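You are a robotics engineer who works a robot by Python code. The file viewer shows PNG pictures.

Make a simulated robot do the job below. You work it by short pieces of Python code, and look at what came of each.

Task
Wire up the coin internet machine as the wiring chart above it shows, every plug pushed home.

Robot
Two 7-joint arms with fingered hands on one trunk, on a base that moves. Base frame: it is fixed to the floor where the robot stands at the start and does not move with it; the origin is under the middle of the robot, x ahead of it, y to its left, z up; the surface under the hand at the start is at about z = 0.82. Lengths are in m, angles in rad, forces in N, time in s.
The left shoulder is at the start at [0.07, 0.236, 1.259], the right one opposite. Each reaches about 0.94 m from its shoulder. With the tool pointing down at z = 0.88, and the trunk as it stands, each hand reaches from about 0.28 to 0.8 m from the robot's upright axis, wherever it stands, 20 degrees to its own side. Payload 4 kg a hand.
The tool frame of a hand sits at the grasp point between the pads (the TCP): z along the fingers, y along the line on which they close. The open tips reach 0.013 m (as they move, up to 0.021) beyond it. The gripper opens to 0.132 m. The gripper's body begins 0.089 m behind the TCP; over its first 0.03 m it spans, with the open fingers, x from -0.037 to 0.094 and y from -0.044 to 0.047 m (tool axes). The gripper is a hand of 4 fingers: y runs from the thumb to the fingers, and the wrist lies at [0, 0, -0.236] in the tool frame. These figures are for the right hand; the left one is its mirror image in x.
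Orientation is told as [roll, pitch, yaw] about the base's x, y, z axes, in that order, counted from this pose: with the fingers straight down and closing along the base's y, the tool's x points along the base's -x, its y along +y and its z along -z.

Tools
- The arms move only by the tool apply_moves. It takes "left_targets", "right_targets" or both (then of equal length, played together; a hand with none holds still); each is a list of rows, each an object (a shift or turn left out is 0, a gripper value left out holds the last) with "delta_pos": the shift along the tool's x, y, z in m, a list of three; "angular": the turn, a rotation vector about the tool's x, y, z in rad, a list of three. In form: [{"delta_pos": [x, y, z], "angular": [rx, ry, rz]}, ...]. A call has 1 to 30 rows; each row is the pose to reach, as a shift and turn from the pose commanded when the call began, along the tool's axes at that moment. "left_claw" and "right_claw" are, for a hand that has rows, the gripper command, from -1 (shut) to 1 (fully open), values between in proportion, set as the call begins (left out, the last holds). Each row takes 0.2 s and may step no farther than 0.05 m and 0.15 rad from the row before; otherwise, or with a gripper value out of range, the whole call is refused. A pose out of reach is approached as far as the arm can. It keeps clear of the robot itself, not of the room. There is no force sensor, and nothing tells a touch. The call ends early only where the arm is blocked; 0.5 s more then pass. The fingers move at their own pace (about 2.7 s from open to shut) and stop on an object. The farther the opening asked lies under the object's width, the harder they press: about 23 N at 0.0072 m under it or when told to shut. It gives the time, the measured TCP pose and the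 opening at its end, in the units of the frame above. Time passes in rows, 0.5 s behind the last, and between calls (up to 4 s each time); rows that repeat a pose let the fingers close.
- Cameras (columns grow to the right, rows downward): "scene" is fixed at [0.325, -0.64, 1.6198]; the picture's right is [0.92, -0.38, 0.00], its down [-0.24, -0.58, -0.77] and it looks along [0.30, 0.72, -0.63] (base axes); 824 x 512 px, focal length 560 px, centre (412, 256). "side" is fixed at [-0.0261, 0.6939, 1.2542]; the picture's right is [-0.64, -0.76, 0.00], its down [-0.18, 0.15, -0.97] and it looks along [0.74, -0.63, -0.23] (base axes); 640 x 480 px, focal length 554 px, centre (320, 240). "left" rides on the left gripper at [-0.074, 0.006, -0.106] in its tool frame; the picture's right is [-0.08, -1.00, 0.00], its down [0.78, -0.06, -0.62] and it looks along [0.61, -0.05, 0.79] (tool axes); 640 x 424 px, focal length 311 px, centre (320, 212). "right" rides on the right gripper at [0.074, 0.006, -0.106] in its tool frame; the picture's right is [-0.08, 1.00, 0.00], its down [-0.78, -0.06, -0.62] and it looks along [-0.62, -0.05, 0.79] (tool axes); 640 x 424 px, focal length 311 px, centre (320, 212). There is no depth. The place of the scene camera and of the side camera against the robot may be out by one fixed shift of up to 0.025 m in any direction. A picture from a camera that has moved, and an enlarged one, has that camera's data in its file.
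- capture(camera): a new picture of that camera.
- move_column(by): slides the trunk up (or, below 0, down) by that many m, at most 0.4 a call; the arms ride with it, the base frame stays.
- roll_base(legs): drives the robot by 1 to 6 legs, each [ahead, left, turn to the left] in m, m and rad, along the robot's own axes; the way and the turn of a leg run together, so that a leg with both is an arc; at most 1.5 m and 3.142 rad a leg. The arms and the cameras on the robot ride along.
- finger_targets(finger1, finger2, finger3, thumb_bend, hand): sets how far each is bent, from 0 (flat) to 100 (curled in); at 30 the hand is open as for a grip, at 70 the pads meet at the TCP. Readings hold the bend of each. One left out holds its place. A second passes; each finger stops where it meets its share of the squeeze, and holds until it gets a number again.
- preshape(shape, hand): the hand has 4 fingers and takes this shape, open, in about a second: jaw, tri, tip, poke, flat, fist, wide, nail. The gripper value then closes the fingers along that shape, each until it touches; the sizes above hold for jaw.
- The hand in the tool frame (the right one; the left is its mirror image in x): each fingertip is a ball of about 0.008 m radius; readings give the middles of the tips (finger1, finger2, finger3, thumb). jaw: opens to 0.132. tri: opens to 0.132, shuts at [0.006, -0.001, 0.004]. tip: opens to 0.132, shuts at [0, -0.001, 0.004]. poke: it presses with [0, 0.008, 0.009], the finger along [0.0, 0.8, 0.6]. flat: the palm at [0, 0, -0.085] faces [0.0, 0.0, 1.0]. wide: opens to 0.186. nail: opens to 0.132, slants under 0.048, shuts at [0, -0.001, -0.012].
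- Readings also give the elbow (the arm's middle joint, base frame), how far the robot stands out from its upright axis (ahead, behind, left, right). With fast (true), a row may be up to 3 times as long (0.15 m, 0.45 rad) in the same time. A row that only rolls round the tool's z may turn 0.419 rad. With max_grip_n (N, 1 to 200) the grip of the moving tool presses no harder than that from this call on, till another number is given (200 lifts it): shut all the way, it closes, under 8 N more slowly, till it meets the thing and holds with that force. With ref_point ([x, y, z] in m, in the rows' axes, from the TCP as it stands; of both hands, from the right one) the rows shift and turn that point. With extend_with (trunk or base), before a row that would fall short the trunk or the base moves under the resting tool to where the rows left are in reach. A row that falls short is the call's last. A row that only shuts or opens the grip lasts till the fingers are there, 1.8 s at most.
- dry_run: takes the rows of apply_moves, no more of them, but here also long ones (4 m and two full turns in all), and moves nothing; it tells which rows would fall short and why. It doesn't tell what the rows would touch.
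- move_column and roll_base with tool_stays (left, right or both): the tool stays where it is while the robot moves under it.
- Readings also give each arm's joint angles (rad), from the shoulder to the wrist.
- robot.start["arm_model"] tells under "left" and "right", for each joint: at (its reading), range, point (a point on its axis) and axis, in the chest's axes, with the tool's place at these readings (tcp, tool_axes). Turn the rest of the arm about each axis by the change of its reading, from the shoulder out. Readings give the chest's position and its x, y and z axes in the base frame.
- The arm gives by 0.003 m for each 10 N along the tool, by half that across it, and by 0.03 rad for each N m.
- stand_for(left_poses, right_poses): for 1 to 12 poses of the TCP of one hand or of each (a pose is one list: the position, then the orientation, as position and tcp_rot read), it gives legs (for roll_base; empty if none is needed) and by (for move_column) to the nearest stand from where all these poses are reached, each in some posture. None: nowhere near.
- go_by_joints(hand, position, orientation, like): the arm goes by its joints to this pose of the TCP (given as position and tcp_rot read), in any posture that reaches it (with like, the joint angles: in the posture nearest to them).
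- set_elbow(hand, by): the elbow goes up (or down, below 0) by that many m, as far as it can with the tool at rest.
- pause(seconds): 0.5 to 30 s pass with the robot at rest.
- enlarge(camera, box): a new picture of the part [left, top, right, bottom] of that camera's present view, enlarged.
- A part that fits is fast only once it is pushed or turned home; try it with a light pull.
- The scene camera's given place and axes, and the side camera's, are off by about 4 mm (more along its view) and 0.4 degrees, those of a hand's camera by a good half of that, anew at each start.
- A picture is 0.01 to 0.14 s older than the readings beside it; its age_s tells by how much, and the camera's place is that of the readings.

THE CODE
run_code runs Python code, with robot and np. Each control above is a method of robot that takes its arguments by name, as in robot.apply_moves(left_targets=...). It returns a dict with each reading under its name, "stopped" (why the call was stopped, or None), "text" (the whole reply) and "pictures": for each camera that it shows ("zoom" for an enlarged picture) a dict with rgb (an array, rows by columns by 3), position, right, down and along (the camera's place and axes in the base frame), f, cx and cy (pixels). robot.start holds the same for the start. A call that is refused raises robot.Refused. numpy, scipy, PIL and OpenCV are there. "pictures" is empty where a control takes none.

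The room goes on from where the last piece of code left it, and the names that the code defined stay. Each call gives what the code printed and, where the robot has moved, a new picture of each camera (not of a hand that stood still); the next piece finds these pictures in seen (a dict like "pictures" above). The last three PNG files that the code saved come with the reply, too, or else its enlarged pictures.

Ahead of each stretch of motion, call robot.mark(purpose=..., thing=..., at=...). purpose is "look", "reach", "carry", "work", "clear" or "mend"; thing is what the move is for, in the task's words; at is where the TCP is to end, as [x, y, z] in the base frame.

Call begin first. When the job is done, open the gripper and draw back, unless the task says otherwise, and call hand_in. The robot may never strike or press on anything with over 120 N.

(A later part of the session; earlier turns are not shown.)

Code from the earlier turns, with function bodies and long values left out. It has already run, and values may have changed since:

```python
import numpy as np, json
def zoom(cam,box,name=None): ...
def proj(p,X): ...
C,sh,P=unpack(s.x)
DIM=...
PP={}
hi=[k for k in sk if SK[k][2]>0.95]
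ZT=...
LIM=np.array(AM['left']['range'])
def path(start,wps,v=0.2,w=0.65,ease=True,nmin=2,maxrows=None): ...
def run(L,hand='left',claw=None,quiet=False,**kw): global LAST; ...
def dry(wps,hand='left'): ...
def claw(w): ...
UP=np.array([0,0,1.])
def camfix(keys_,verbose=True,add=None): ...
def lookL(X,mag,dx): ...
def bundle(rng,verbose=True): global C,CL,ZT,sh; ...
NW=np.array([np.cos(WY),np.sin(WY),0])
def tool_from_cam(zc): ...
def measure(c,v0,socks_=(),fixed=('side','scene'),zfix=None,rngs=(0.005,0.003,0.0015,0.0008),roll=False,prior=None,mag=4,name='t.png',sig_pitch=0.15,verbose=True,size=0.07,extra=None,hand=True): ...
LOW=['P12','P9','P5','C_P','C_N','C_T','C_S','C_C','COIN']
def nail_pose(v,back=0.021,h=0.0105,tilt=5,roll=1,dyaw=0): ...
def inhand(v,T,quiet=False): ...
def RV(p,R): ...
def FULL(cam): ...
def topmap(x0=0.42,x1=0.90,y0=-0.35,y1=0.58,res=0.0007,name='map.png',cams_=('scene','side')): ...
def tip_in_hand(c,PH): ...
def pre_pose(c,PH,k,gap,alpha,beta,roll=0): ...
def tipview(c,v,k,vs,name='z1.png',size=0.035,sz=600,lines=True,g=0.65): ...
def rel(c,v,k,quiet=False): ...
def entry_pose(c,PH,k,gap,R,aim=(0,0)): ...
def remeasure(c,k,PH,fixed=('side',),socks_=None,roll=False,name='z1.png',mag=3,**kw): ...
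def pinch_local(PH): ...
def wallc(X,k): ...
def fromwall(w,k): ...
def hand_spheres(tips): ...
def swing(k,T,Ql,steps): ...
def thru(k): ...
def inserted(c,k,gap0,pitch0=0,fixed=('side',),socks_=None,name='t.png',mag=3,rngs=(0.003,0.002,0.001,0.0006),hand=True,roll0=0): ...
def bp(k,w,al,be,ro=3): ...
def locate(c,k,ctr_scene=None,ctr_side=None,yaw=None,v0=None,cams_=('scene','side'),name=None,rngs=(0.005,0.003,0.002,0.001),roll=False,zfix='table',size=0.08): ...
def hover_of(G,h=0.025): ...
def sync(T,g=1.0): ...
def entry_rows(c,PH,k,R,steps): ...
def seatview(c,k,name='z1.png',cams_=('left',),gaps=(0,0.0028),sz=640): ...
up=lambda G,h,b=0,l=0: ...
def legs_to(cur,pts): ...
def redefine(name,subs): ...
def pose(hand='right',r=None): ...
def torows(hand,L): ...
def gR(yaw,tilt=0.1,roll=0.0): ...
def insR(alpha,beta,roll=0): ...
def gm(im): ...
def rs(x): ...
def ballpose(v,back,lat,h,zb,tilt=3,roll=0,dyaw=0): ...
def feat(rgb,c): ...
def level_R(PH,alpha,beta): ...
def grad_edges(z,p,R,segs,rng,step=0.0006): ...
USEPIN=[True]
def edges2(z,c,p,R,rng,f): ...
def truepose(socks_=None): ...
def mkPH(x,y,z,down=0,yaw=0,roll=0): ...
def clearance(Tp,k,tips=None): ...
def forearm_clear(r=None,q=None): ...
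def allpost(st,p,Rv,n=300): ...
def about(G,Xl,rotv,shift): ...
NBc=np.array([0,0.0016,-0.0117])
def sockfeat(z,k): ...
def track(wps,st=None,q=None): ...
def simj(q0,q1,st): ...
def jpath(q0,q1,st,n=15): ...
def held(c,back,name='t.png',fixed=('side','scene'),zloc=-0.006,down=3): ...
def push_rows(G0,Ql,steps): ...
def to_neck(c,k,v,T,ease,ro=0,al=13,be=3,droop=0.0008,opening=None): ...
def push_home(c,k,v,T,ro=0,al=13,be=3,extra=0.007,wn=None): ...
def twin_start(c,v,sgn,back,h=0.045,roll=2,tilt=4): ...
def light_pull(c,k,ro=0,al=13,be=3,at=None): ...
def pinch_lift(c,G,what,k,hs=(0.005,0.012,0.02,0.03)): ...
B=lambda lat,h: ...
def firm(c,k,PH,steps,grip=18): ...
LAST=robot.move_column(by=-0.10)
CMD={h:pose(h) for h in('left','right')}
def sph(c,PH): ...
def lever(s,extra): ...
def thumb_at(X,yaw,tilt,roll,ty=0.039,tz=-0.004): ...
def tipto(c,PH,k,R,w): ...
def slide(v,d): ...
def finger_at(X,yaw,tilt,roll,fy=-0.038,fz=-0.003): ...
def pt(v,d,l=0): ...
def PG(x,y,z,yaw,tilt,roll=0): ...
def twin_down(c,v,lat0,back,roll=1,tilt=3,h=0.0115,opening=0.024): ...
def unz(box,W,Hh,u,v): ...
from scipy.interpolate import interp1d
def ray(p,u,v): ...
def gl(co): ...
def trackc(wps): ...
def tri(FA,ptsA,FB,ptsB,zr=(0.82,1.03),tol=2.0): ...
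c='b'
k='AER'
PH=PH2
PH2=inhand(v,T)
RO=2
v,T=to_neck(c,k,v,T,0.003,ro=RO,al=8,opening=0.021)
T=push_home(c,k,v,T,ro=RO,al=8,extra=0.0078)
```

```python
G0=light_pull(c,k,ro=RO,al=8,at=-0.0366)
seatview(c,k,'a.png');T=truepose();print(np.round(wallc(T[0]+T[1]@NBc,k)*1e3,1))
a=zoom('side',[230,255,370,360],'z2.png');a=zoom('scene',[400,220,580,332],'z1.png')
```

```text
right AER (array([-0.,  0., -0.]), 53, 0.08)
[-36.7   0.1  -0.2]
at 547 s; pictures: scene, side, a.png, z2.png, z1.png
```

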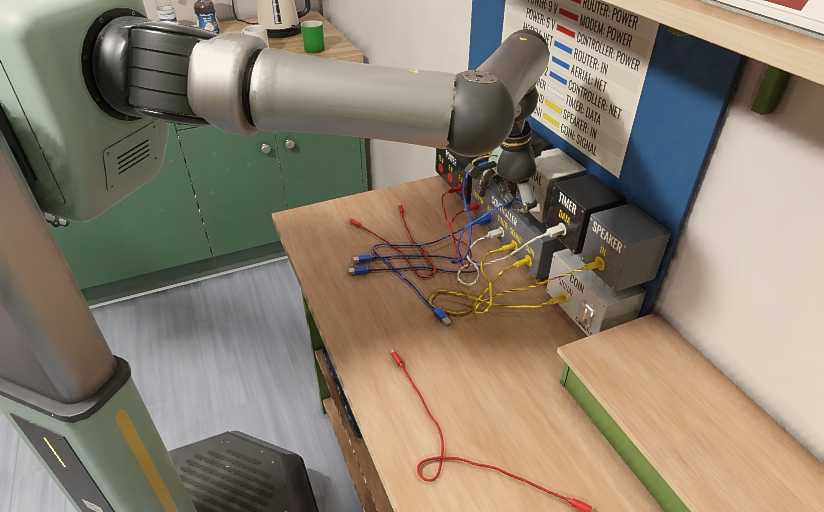

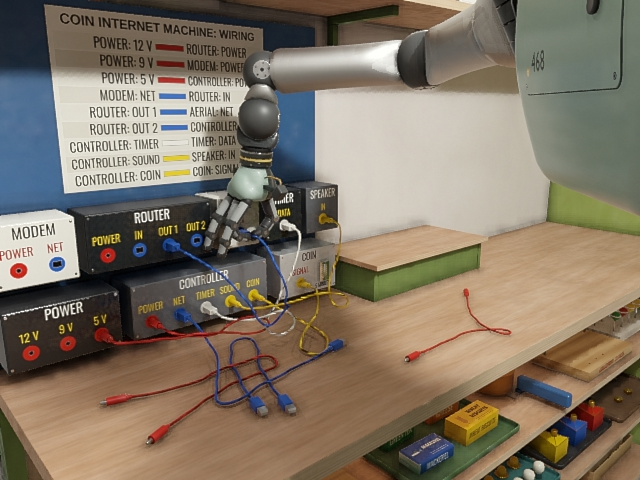

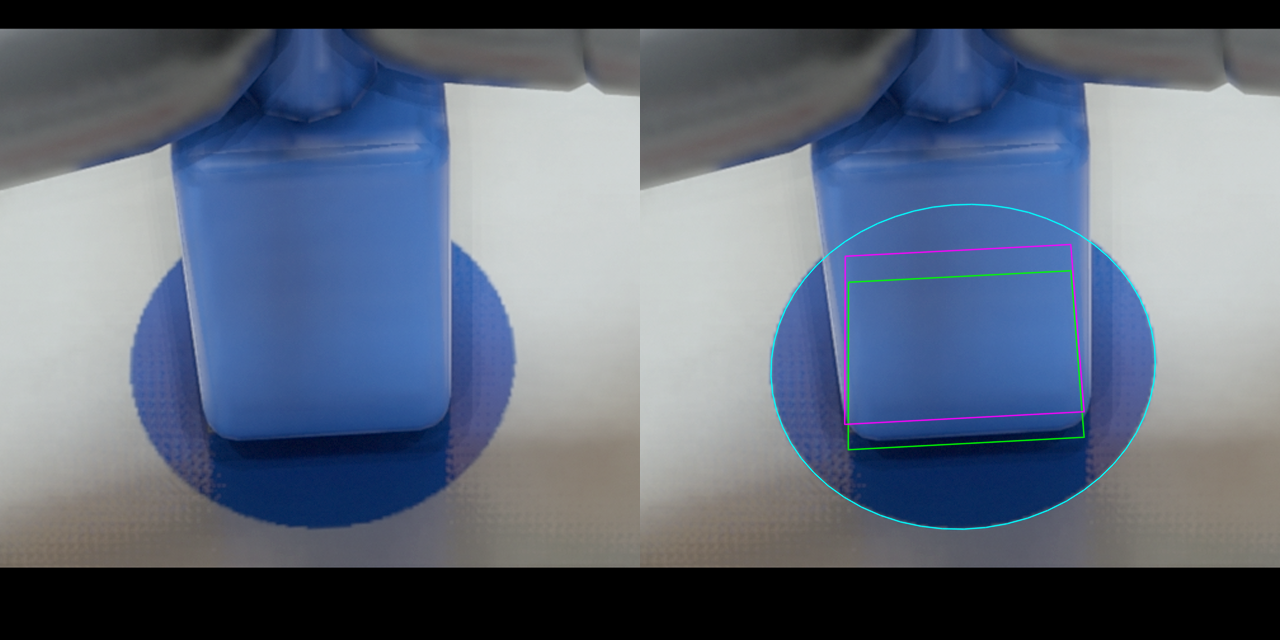

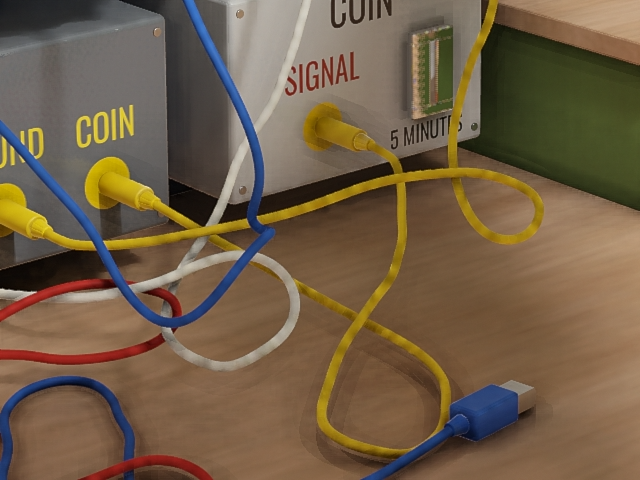

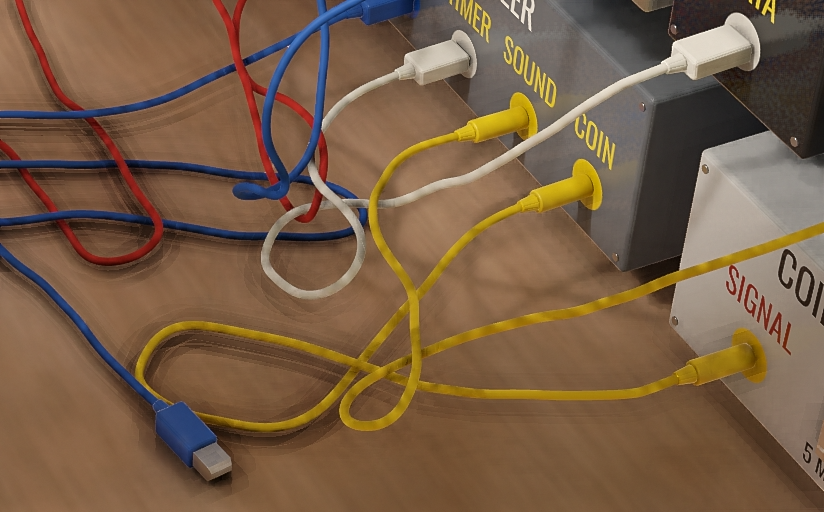

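```python
Fd=FULL('side');Fs=FULL('scene')
zd=lambda L_:[unz([230,255,370,360],640,480,*q_) for q_ in L_];zs_=lambda L_:[tuple(np.round(unz([400,220,580,332],824,512,*q_),1)) for q_ in L_]
def tri(FA,ptsA,FB,ptsB,zr=(0.82,1.03),tol=1.0):
    B_=np.array(ptsB,float);B_=interp1d(np.arange(len(B_)),B_,axis=0)(np.linspace(0,len(B_)-1,1500));out=[]
    for q_ in ptsA:
        o_,d_=ray(FA,*q_);ts=np.linspace(0.05,1.4,1400);X_=o_+np.outer(ts,d_);X_=X_[(X_[:,2]>zr[0])&(X_[:,2]<zr[1])&(X_[:,0]<0.87)]
        e_=np.linalg.norm(proj(FB,X_)[:,None]-B_[None],axis=2).min(1)
        out.append([np.round(X_[i],3).tolist() for i in range(1,len(X_)-1) if e_[i]<=e_[i-1] and e_[i]<=e_[i+1] and e_[i]<tol]);print(out[-1])
print('Y2');tri(Fs,zs_([(410,150),(375,200),(385,250),(413,295),(416,350),(405,410),(365,427),(344,410),(375,378),(450,343),(540,318),(650,288)]),Fd,zd([(45,233),(80,246),(150,241),(250,225),(350,192),(430,175),(490,175),(530,192),(539,215),(520,237),(490,235),(465,205),(453,160),(462,90),(493,5)]))
print('Y1');tri(Fs,zs_([(480,228),(420,295),(360,365),(320,413),(270,427),(210,418),(165,402),(140,370),(175,328),(250,331),(330,355),(420,385),(520,396)]),Fd,zd([(160,207),(230,248),(310,293),(380,330),(425,358),(445,395),(440,432),(400,452),(355,446),(322,415),(338,355),(375,300),(400,250),(400,170)]))
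print('B3');tri(Fd,zd([(30,165),(90,230),(130,297),(170,322),(215,295),(265,235),(257,180),(235,95),(190,5)]),Fs,zs_([(360,5),(320,20),(280,65),(266,120),(275,170),(285,190),(238,190),(285,180),(312,150),(323,80),(322,0)]))
```

```text
Y2
[[0.814, 0.146, 0.873]]
[[0.776, 0.11, 0.882]]
[[0.723, 0.012, 0.948], [0.76, 0.072, 0.888]]
[[0.735, 0.007, 0.923], [0.755, 0.039, 0.891]]
[[0.739, 0.006, 0.893]]
[[0.722, -0.018, 0.886], [0.731, -0.003, 0.87]]
[[0.711, -0.007, 0.871]]
[[0.7, -0.007, 0.884], [0.705, 0.002, 0.874]]
[[0.715, -0.003, 0.894], [0.723, 0.009, 0.88]]
[[0.75, -0.002, 0.9], [0.756, 0.008, 0.889]]
[[0.77, -0.032, 0.931], [0.817, 0.031, 0.862]]
[]
Y1
[[0.819, 0.089, 0.868]]
[[0.781, 0.073, 0.854]]
[[0.741, 0.052, 0.844], [0.743, 0.056, 0.84]]
[[0.719, 0.045, 0.829]]
[[0.698, 0.051, 0.824]]
[[0.676, 0.067, 0.822]]
[[0.661, 0.081, 0.825], [0.662, 0.082, 0.823]]
[[0.651, 0.087, 0.843], [0.66, 0.105, 0.824]]
[[0.669, 0.09, 0.859], [0.683, 0.118, 0.83]]
[[0.701, 0.08, 0.855], [0.709, 0.096, 0.838]]
[[0.732, 0.063, 0.844], [0.733, 0.065, 0.841]]
[[0.758, 0.029, 0.845], [0.767, 0.042, 0.831]]
[[0.787, -0.003, 0.857], [0.809, 0.027, 0.822]]
B3
[[0.784, 0.189, 0.926], [0.786, 0.188, 0.925]]
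[[0.758, 0.178, 0.904], [0.775, 0.167, 0.896]]
[[0.752, 0.165, 0.874], [0.761, 0.158, 0.87]]
[[0.736, 0.156, 0.867], [0.738, 0.155, 0.866]]
[[0.724, 0.143, 0.878]]
[[0.721, 0.121, 0.899], [0.724, 0.119, 0.897]]
[[0.726, 0.12, 0.92], [0.738, 0.112, 0.915]]
[[0.732, 0.127, 0.955], [0.747, 0.115, 0.949]]
[[0.767, 0.123, 0.983]]
at 547 s; pictures: none, as the robot has not moved
```

```python
tri(Fs,zs_([(650,75),(580,113),(510,157),(440,186),(380,203),(300,210),(270,240),(268,272),(305,295),(345,280),(362,245),(345,210),(318,180),(322,130),(350,97)]),Fd,zd([(305,5),(285,70),(255,130),(232,180),(205,235),(180,275),(165,320),(185,353),(220,366),(265,350),(295,310),(285,275),(245,257),(200,263),(160,282),(100,295),(5,294)]))
def dens(L_):
    L_=np.array(L_,float);return interp1d(np.arange(len(L_)),L_,axis=0)(np.linspace(0,len(L_)-1,len(L_)*8))
CORD={'Y2':dens([(0.814,0.146,0.873),(0.776,0.11,0.882),(0.76,0.072,0.888),(0.755,0.039,0.891),(0.739,0.006,0.893),(0.722,-0.018,0.886),(0.708,-0.012,0.876),(0.705,0.002,0.874),(0.723,0.009,0.88),(0.756,0.008,0.889),(0.77,-0.032,0.931)]),
'Y1':dens([(0.819,0.089,0.868),(0.781,0.073,0.854),(0.742,0.054,0.842),(0.719,0.045,0.829),(0.698,0.051,0.824),(0.676,0.067,0.822),(0.661,0.081,0.824),(0.66,0.105,0.824),(0.683,0.118,0.83),(0.709,0.096,0.838),(0.733,0.065,0.841),(0.758,0.029,0.845),(0.787,-0.003,0.857)]),
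'B3':dens([(0.785,0.189,0.926),(0.758,0.178,0.904),(0.752,0.165,0.874),(0.736,0.156,0.867),(0.724,0.143,0.878),(0.722,0.12,0.898),(0.73,0.117,0.918),(0.74,0.12,0.952),(0.767,0.123,0.983)])}
```

```text
[]
[]
[[0.8, 0.046, 0.947]]
[[0.789, 0.079, 0.91], [0.832, 0.145, 0.846]]
[[0.778, 0.109, 0.88], [0.792, 0.131, 0.859]]
[[0.741, 0.116, 0.882], [0.757, 0.144, 0.856]]
[[0.723, 0.109, 0.876], [0.74, 0.141, 0.846]]
[[0.724, 0.111, 0.856], [0.73, 0.122, 0.845]]
[[0.741, 0.105, 0.841], [0.742, 0.107, 0.839]]
[[0.751, 0.088, 0.861], [0.769, 0.119, 0.83]]
[[0.763, 0.097, 0.87], [0.781, 0.126, 0.841]]
[[0.765, 0.118, 0.874], [0.772, 0.129, 0.863]]
[[0.756, 0.129, 0.886], [0.766, 0.145, 0.871]]
[[0.745, 0.108, 0.933], [0.786, 0.18, 0.869]]
[[0.745, 0.088, 0.964]]
        t=np.array(t);b=np.array([t[0],-0.035,-0.085])
        for u,rr in((0,0.008),(0.25,0.0105),(0.55,0.011),(1,0.011)): S.append((*(t+(b-t)*u),rr))
    for y in(-0.035,0,0.035):
        for z_ in(-0.099,-0.128): S.append((0.03,y,z_,0.01))
    S+=[(0,0,-0.16,0.037),(0,0,-0.236,0.047)]
    return np.array(S)
at 547 s; pictures: none, as the robot has not moved
```

```python
CORD['W']=dens([(0.8,0.046,0.947),(0.789,0.079,0.91),(0.778,0.109,0.88),(0.757,0.144,0.856),(0.74,0.141,0.846),(0.727,0.117,0.85),(0.742,0.106,0.84),(0.755,0.095,0.855),(0.763,0.097,0.87),(0.768,0.123,0.87),(0.766,0.145,0.871),(0.786,0.18,0.869)])
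def hs2(ty=0.1,tz=-0.011):
    o=[]
    for x_ in(-0.023,0.023):
        for q_ in dens([(x_,-ty,tz),(x_,-(ty*0.62+0.016),-0.05+tz*0.3),(x_,-0.035,-0.088)])[::2]: o.append((*q_,0.0095))
    for q_ in dens([(0,-0.022,-0.012),(0,-0.05,-0.028),(0,-0.05,-0.06),(0,-0.035,-0.088)])[::3]: o.append((*q_,0.0095))
    for q_ in dens([(0,0.022,-0.012),(0,0.056,-0.028),(0,0.052,-0.06),(0,0.035,-0.1)])[::3]: o.append((*q_,0.011))
    o.append((-0.08,0,-0.112,0.02));return np.array(o)
def cordclear(Gp,**kw):
    S_=hs2(**kw);X_=Gp[0]+S_[:,:3]@Gp[1].T
    return {n_:round(float((np.linalg.norm(X_[:,None]-C_[None],axis=2)-S_[:,3:4]-0.002).min())*1e3) for n_,C_ in CORD.items()}
v=PP['B2a'].copy();v[3]-=2*np.pi*(v[3]>np.pi);v[4:]=0
for dy in(0,-10,-20):
    for h_ in(0.0096,0.03):
        for lat in(0,-0.03,-0.06):
            print(dy,h_,lat,cordclear(ballpose(v,0.0225,lat,h_,-0.012,4,3,dyaw=dy)))
```

```text
0 0.0096 0 {'Y2': 15, 'Y1': -7, 'B3': 12, 'W': -8}
0 0.0096 -0.03 {'Y2': 37, 'Y1': -6, 'B3': 28, 'W': 8}
0 0.0096 -0.06 {'Y2': 43, 'Y1': -1, 'B3': 51, 'W': 32}
0 0.03 0 {'Y2': 5, 'Y1': -3, 'B3': 5, 'W': -4}
0 0.03 -0.03 {'Y2': 29, 'Y1': 5, 'B3': 19, 'W': 5}
0 0.03 -0.06 {'Y2': 39, 'Y1': 8, 'B3': 42, 'W': 28}
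-10 0.0096 0 {'Y2': 16, 'Y1': -7, 'B3': 19, 'W': -1}
-10 0.0096 -0.03 {'Y2': 25, 'Y1': -7, 'B3': 34, 'W': 16}
-10 0.0096 -0.06 {'Y2': 31, 'Y1': 8, 'B3': 54, 'W': 38}
-10 0.03 0 {'Y2': 5, 'Y1': 2, 'B3': 16, 'W': -4}
-10 0.03 -0.03 {'Y2': 20, 'Y1': 4, 'B3': 27, 'W': 15}
-10 0.03 -0.06 {'Y2': 24, 'Y1': 12, 'B3': 47, 'W': 36}
-20 0.0096 0 {'Y2': 13, 'Y1': -3, 'B3': 27, 'W': 11}
-20 0.0096 -0.03 {'Y2': 14, 'Y1': -7, 'B3': 43, 'W': 30}
-20 0.0096 -0.06 {'Y2': 24, 'Y1': 1, 'B3': 62, 'W': 50}
-20 0.03 0 {'Y2': 5, 'Y1': -4, 'B3': 25, 'W': 13}
-20 0.03 -0.03 {'Y2': 7, 'Y1': 1, 'B3': 38, 'W': 27}
-20 0.03 -0.06 {'Y2': 15, 'Y1': 18, 'B3': 56, 'W': 50}
at 547 s; pictures: none, as the robot has not moved
```

```python
k='RT_O2'
HS,lat0=twin_start(c,v,+1,0.006,h=0.04,roll=3,tilt=4)
LOWP=ballpose(v,0.006,lat0,0.0115,-0.004,tilt=3,roll=2)
W=[up(G0,0.022,0.012),PG(0.74,0.10,1.05,-10,7,4),PG(0.635,0.06,0.99,-55,5,4),PG(0.615,0.047,0.90,-80,4,4),HS]
END=PG(0.639,0.071,0.8185,-108,4,3)
print(dry(W+[LOWP,END]));print(trackc(W+[LOWP,END]),lat0,HS[0],LOWP[0]+LOWP[1]@np.array([0,-0.038,-0.003]))
for n_,Gp in enumerate(path(W[0],W[1:]+[LOWP])[::3]): print(np.round(Gp[0],3),cordclear(Gp))
```

```text
right hand would fall short: row 2, 3, 4, 7 (row 2: joint 5 at its end (1 is at the shoulder); short by 0.009 m and 0.017 rad; another posture of the arm reaches the last pose; with extend_with the robot looks for a place from which the rows are in reach)
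right fingertips at the last pose, as now bent (base frame): [[0.719, 0.069, 0.818], [0.644, 0.07, 0.831], [0.705, 0.025, 0.821], [0.626, 0.076, 0.832]]
(array([ 0.67,  1.37, -1.35,  1.86, -1.02, -0.39,  3.  ]), 'margin', np.float64(-0.37), 'shelf', 0.093, 0.216) -0.021734805350093003 [0.6386 0.0479 0.8561] [0.676  0.0538 0.8319]
[0.815 0.119 1.024] {'Y2': 144, 'Y1': 154, 'B3': 61, 'W': 88}
[0.726 0.096 1.049] {'Y2': 158, 'Y1': 201, 'B3': 77, 'W': 128}
[0.667 0.075 1.026] {'Y2': 159, 'Y1': 190, 'B3': 59, 'W': 138}
[0.632 0.058 0.984] {'Y2': 111, 'Y1': 149, 'B3': 41, 'W': 92}
[0.615 0.047 0.902] {'Y2': 36, 'Y1': 69, 'B3': 24, 'W': 62}
[0.639 0.048 0.828] {'Y2': 19, 'Y1': -3, 'B3': 30, 'W': 9}
at 547 s; pictures: scene, side
```

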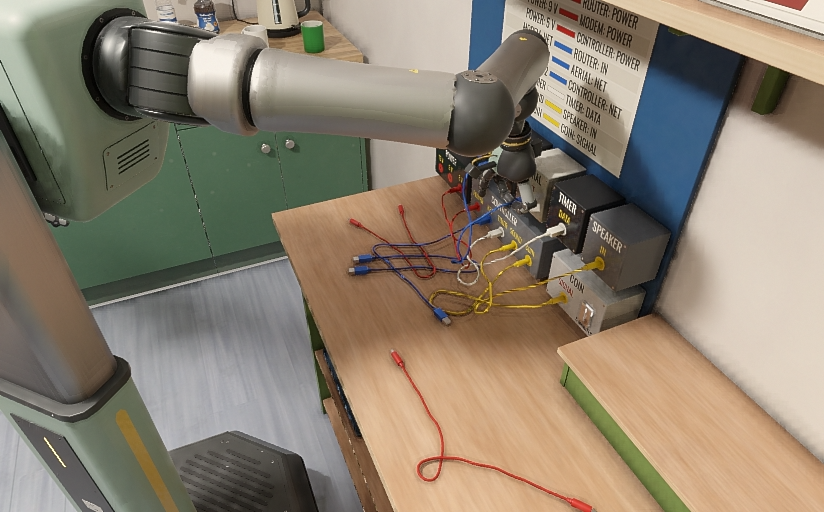

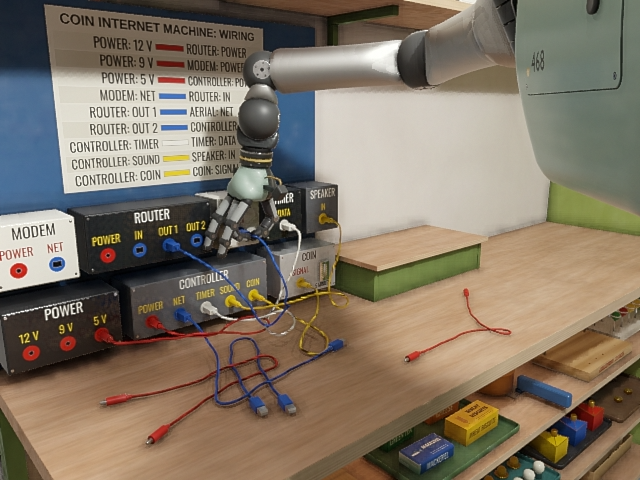

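```python
GP=ballpose(v,0.0225,0,0.0096,-0.012,4,3)
print(LIM if 'LIM' in globals() else '')
for nm,W in {'a':[up(G0,0.022,0.012),PG(0.745,0.07,1.045,-5,7,8),PG(0.65,0.02,0.99,-45,0,8),PG(0.615,0.035,0.90,-78,0,5),HS],
 'b':[up(G0,0.022,0.012),PG(0.745,0.07,1.04,0,4,12),PG(0.66,0.03,0.98,-30,-5,10),PG(0.615,0.04,0.90,-75,0,6),HS],
 'c':[up(G0,0.022,0.012),PG(0.745,0.05,1.04,0,4,0),PG(0.65,0.0,0.98,-30,5,0),PG(0.615,0.03,0.90,-75,5,2),HS]}.items():
    print(nm,dry(W+[LOWP,GP])[:260].split('\n')[0]);print(trackc(W+[LOWP,GP]))
    print([min(cordclear(Gp).values()) for Gp in path(W[0],W[1:])[::2]])
```

```text
[[-1.1519  2.9671]
 [-0.4014  2.5656]
 [-2.5656  2.5656]
 [ 0.0349  2.5133]
 [-1.4661  1.4661]
 [-2.0071  2.0071]
 [-3.002   3.002 ]]
a every row is in reach
(array([ 0.78,  1.39, -1.5 ,  1.83, -0.94, -0.38,  2.57]), 'margin', np.float64(0.05), 'shelf', 0.099, 0.207)
[60, 67, 75, 58, 56, 44, 36, 10]
b every row is in reach
(array([ 0.82,  1.39, -1.54,  1.83, -0.94, -0.37,  2.57]), 'margin', np.float64(0.05), 'shelf', 0.103, 0.206)
[60, 66, 67, 40, 35, 39, 30, 11]
c right hand would fall short: row 2, 3, 4 (row 2: joint 5 at its end (1 is at the shoulder); short by 0.035 m and 0.035 rad; another posture of the arm reaches the last pose; with extend_with the robot looks for a place from which the rows are in reach)
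(array([ 0.73,  1.39, -1.44,  1.83, -0.95, -0.38,  2.56]), 'margin', np.float64(-0.09), 'shelf', 0.097, 0.21)
[61, 64, 53, 49, 52, 48, 39, 24, 9]
at 547 s; pictures: scene, side
```

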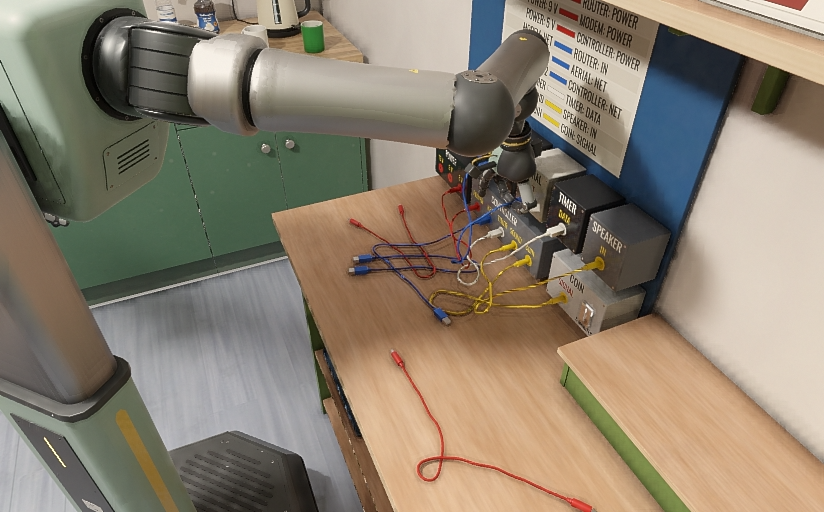

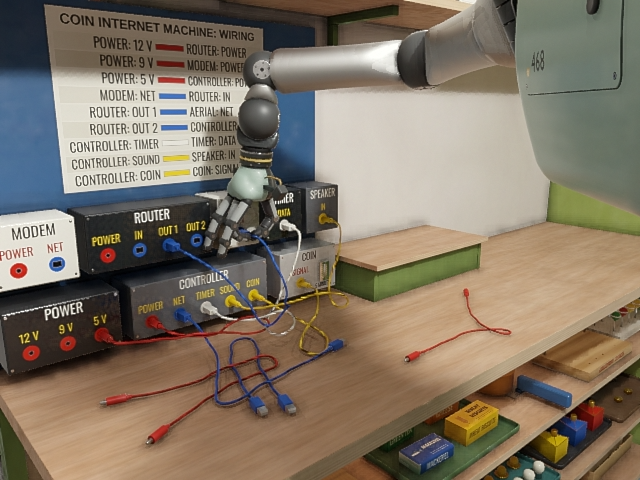

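```python
W=[up(G0,0.022,0.012),PG(0.745,0.07,1.045,-5,7,8),PG(0.65,0.02,0.99,-45,0,8),PG(0.615,0.035,0.90,-78,0,5),HS]
robot.mark(purpose='clear',thing='blue plug in AERIAL NET socket',at=W[0][0].tolist())
run([G0]*2+[up(G0,0.008,0.003),up(G0,0.02,0.01)],claw=claw(0.024),max_grip_n=200,quiet=True)
robot.mark(purpose='reach',thing='free blue plug of the CONTROLLER NET lead',at=GP[0].tolist())
run(path(CMD['right'],W[1:],v=0.15,w=0.65),claw=claw(0.06))
USEPIN[0]=True
v,T,vs=measure(c,v,LOW+hi,zfix=ZT+DIM[c][2]/2,mag=3,roll=True);print(LAST['right_fingertips'])
```

```text
t 553.2 stopped None | pos [0.6389 0.0461 0.859 ] err mm [ 0.3 -1.8  2.9] rot err [-0.004  -0.0021  0.0001] | grip 0.0602 q [0.946, 1.538, -1.625, 2.016, -0.986, -0.375, 2.618] chest z 1.3604
plug [0.6631 0.0444 0.8263] [-80.6  -0.7   2.2] [('right', 285, 0.15), ('side', 48, 0.18), ('scene', 50, 0.14)] sockets []
tcp [0.6388 0.0459 0.8589] vs cmd mm [ 0.2 -2.   2.8] [-0.005  -0.0024  0.001 ]
[[0.023, 0.1009, -0.0106], [0.0002, 0.0384, -0.0014], [-0.0229, 0.1027, -0.0114], [0.0002, -0.0398, -0.0041]]
at 553 s; pictures: scene, right, side, t.png
```

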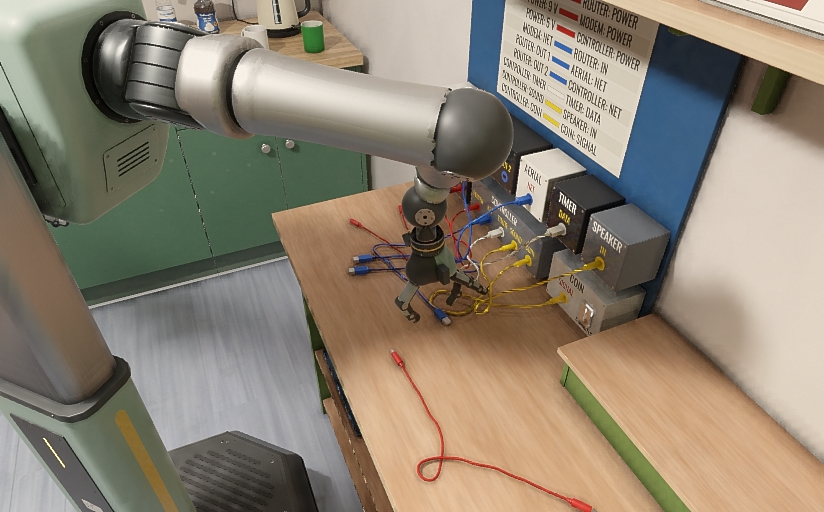

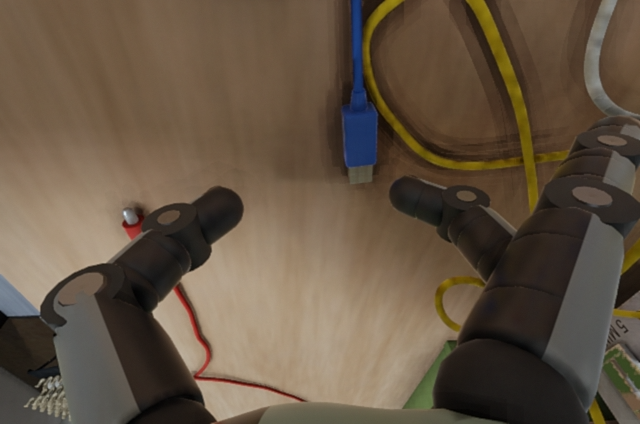

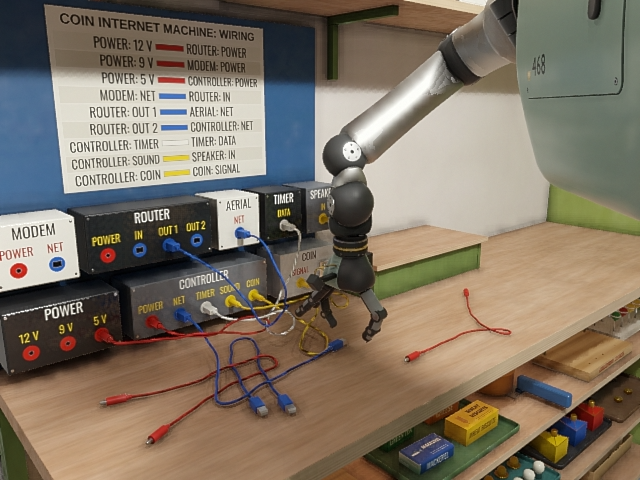

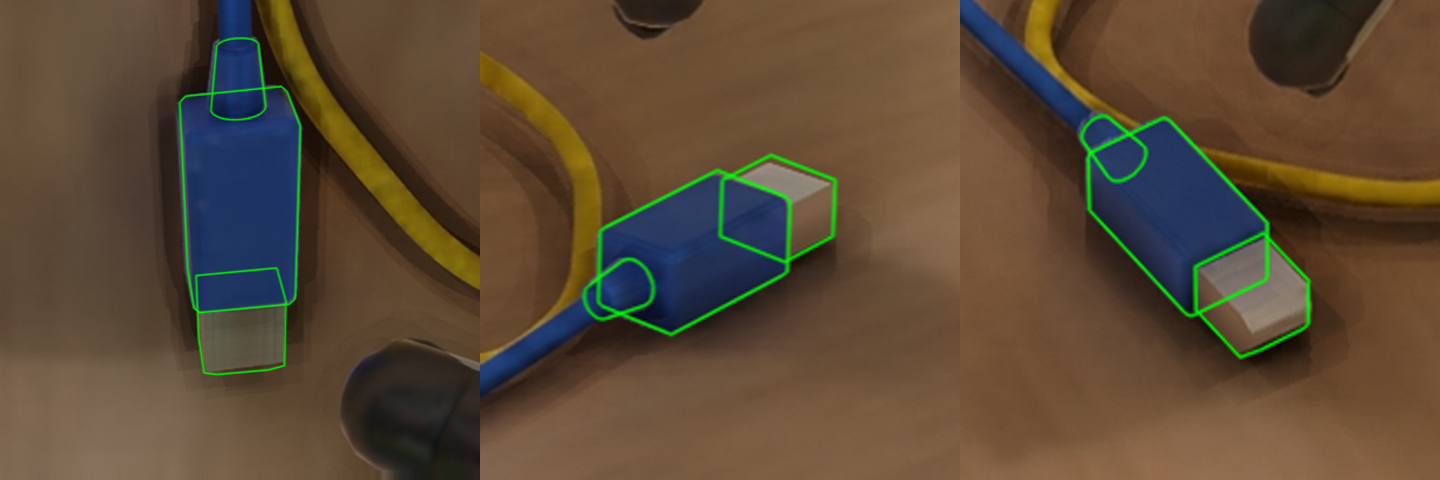

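```python
sync(T,0.8);v[4:]=0
h_=0.0108
A1=ballpose(v,0.003,lat0,h_,-0.004,tilt=3,roll=1);A2=ballpose(v,0.013,-0.008,h_,-0.004,tilt=3,roll=1);A3=ballpose(v,0.0245,-0.005,h_,-0.004,tilt=3,roll=1)
run(path(CMD['right'],[A1],v=0.045,nmin=4)+path(A1,[A2,A3],v=0.04,nmin=4),quiet=True)
Z=lambda zb,l_:ballpose(v,0.0225,l_,0.0105,zb,tilt=3.5,roll=2.5)
run([Z(-0.005,-0.004),Z(-0.008,-0.002),Z(-0.0105,-0.001),Z(-0.012,0)],claw=claw(0.026))
v,T,vs=measure(c,v,LOW+hi,zfix=ZT+DIM[c][2]/2,mag=3,roll=True);inhand(v,T);print(LAST['right_fingertips'])
```

```text
t 557.4 stopped None | pos [0.6595 0.0684 0.8171] err mm [-1.6  2.3 -1.5] rot err [-0.0007  0.0047 -0.0032] | grip 0.0282 q [1.023, 1.408, -1.758, 1.845, -0.906, -0.33, 2.567] chest z 1.3598
plug [0.6633 0.0446 0.8258] [-80.2   0.4  -0.3] [('right', 291, 0.03), ('side', 37, 0.14), ('scene', 47, 0.15)] sockets []
tcp [0.6605 0.0673 0.8176] vs cmd mm [-0.6  1.2 -1.1] [-0.0012  0.0036 -0.0023]
in hand: shoulder [23.3  0.6 -6.9] axis at pinch (y,z) mm [ 0.8 -8.5] nose-down 4.0 yaw(to fingers) -0.5
[[0.0225, 0.0989, -0.0091], [-0.0001, 0.02, -0.0125], [-0.0231, 0.1011, -0.0107], [0.0004, -0.0215, -0.013]]
at 557 s; pictures: scene, right, side, t.png
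```

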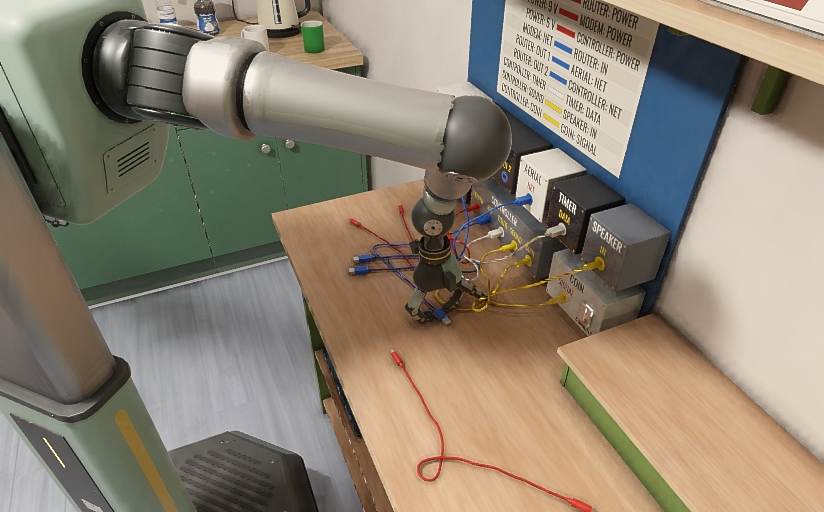

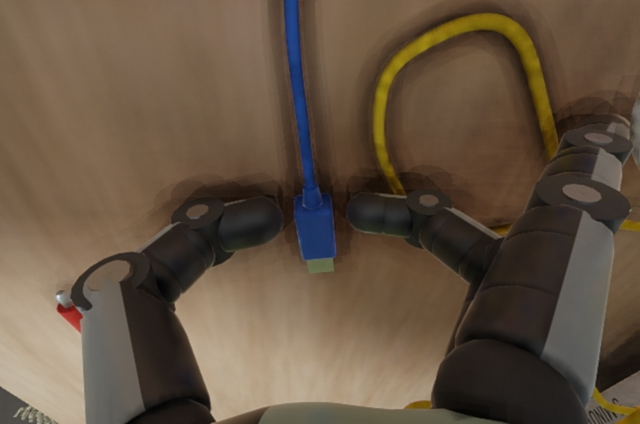

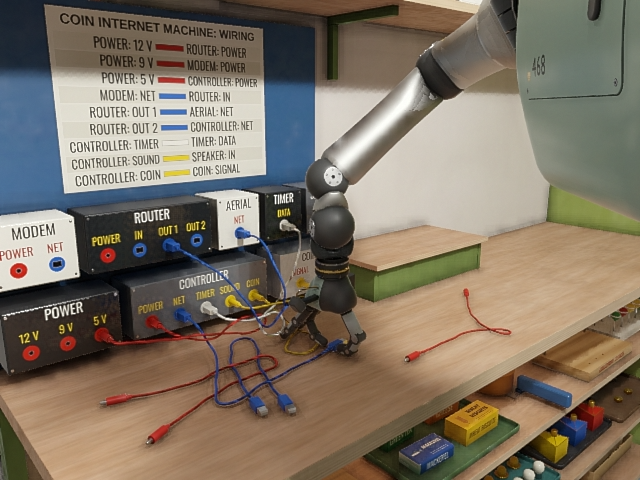

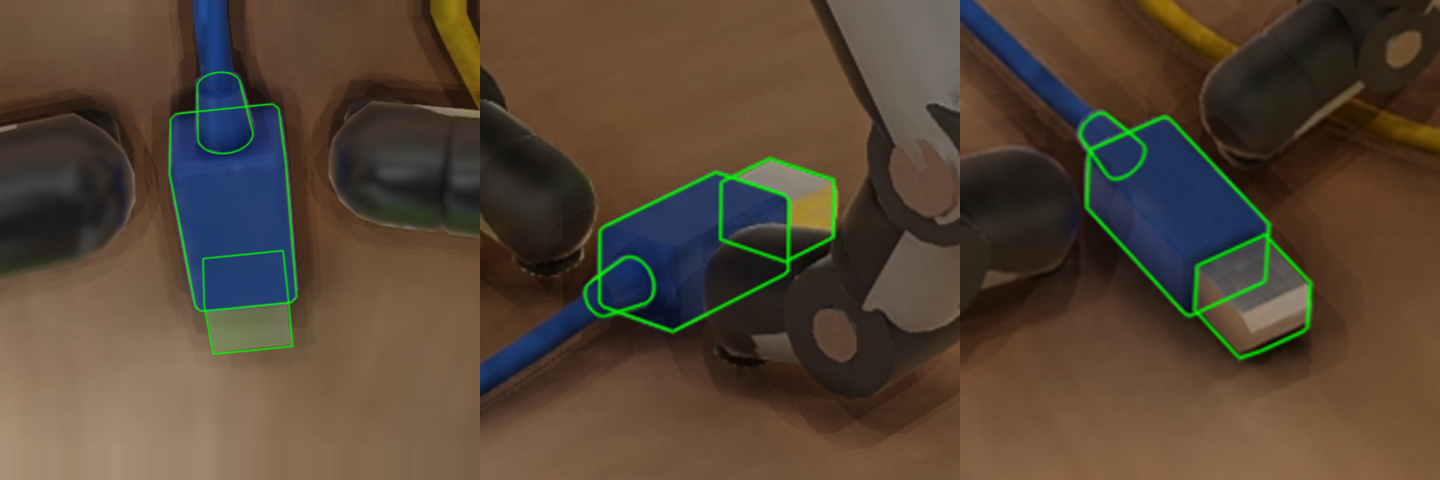

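```python
G=CMD['right']
run([G]*3,claw=-1,max_grip_n=5,quiet=True)
robot.mark(purpose='carry',thing='blue plug, to ROUTER OUT 2 socket',at=(P[k]-NW*0.045).tolist())
run([up(G,0.005),up(G,0.012,0.001),up(G,0.021,0.006),up(G,0.031,0.017),up(G,0.04,0.03)]);print(LAST['right_fingertips'],LAST['right_bend'])
v,T,PH=held(c,0.023)
```

```text
t 560.6 stopped None | pos [0.6302 0.0662 0.8583] err mm [-0.9  0.8 -0.3] rot err [ 0.0029  0.0012 -0.001 ] | grip 0.0089 q [1.051, 1.496, -1.716, 2.026, -1.005, -0.377, 2.658] chest z 1.3598
[[0.0227, 0.0859, -0.0001], [0.0005, 0.0121, -0.0103], [-0.023, 0.0921, -0.0024], [0.0003, -0.0168, -0.0122]] [18.0, 73.0, 12.0, 55.0]
plug [0.6327 0.0439 0.8648] [-80.4   1.1  -1.4] [('right', 279, 0.02), ('side', 33, 0.17), ('scene', 45, 0.21)] sockets []
tcp [0.631  0.0668 0.8573] vs cmd mm [-0.1  1.4 -1.4] [ 0.002   0.0015 -0.0017]
in hand: shoulder [23.3  1.7 -6.2] axis at pinch (y,z) mm [ 1.8 -8. ] nose-down 4.4 yaw(to fingers) -0.2
at 561 s; pictures: scene, right, side, t.png
```

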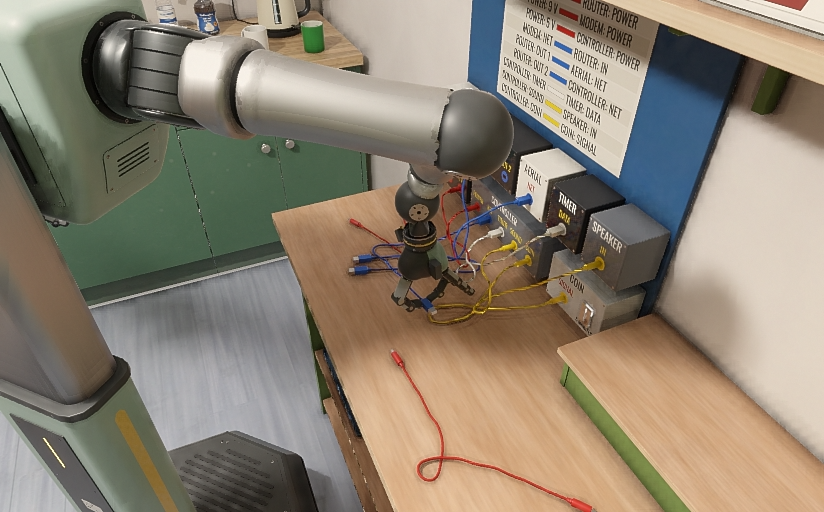

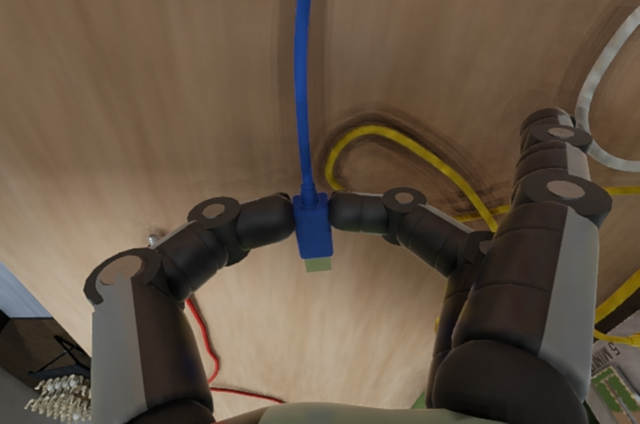

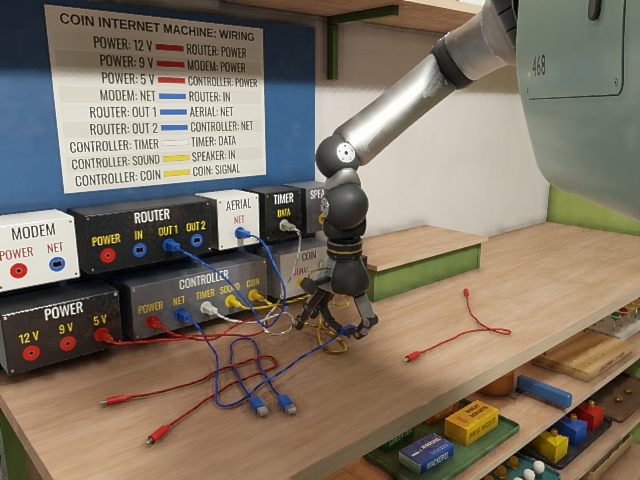

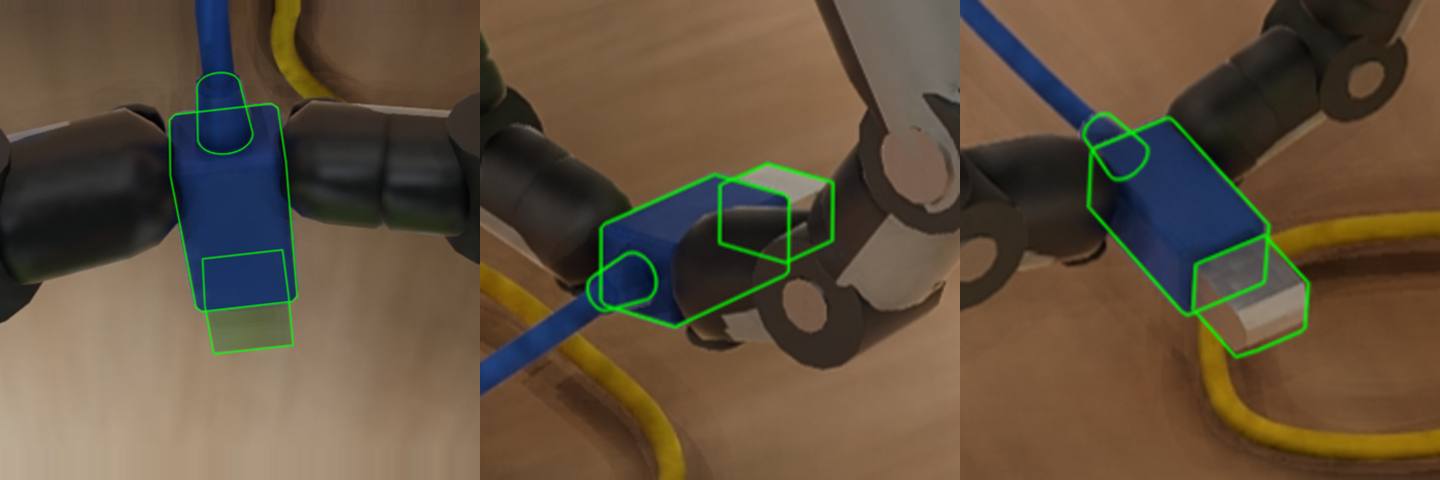

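```python
Rk,RO=level_R(PH,4,2);PRE=entry_pose(c,PH,k,0.009,Rk);print(RO,clearance(PRE,k))
W=[PG(0.605,0.085,0.92,-60,3,6),PG(0.62,0.15,1.0,-25,6,8),PG(0.70,0.2,1.03,0,8,7),(PRE[0]-NW*0.045+UP*0.018,insR(6,4,RO+1)),PRE]
t_=dry(W);print(t_);print(trackc(W))
if t_.startswith('every'):
    run(path(CMD['right'],W,v=0.13,w=0.6),claw=-1,max_grip_n=8);print(forearm_clear()[1])
    v,T,PH=remeasure(c,k,PH,fixed=('side','scene'),roll=True)
```

```text
3.807472594791733 (0.0162, 5)
every row is in reach
right fingertips at the last pose, as now bent (base frame): [[0.8, 0.301, 1.003], [0.827, 0.228, 1.009], [0.846, 0.309, 1.009], [0.828, 0.199, 1.009]]
(array([ 1.6 ,  1.12, -1.79,  1.37, -1.3 ,  0.03,  1.  ]), 'margin', np.float64(0.05), 'shelf', 0.113, 0.113)
t 565.2 stopped None | pos [0.8276 0.2184 0.9984] err mm [-1.2  3.2 -1.3] rot err [-0.0027  0.0025  0.0001] | grip 0.0088 q [1.475, 1.136, -1.587, 1.372, -1.367, -0.04, 0.976] chest z 1.3597
0.1227140109521167
plug [0.8504 0.2153 1.0071] [ 3.5 -2.8 -1.3] [('right', 261, 0.06), ('side', 30, 0.08), ('scene', 33, 0.09)] sockets ['P9', 'C_P', 'C_T', 'C_S', 'C_C', 'RT_O2']
tcp [0.8281 0.2161 0.9977] vs cmd mm [-0.7  0.9 -2. ] [-0.002  -0.0009 -0.001 ]
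in hand: shoulder [22.9  1.5 -7.9] axis at pinch (y,z) mm [ 1.7 -8.4] nose-down 1.2 yaw(to fingers) -0.5
tip gap 10.3  tip off (left,up) 0.67 0.50 | axis hits wall at (left,up) 1.07 1.01 | shoulder gap 23.8 | nose-up 2.8 left 2.2 roll -1.3
at 565 s; pictures: scene, right, side, z1.png
```

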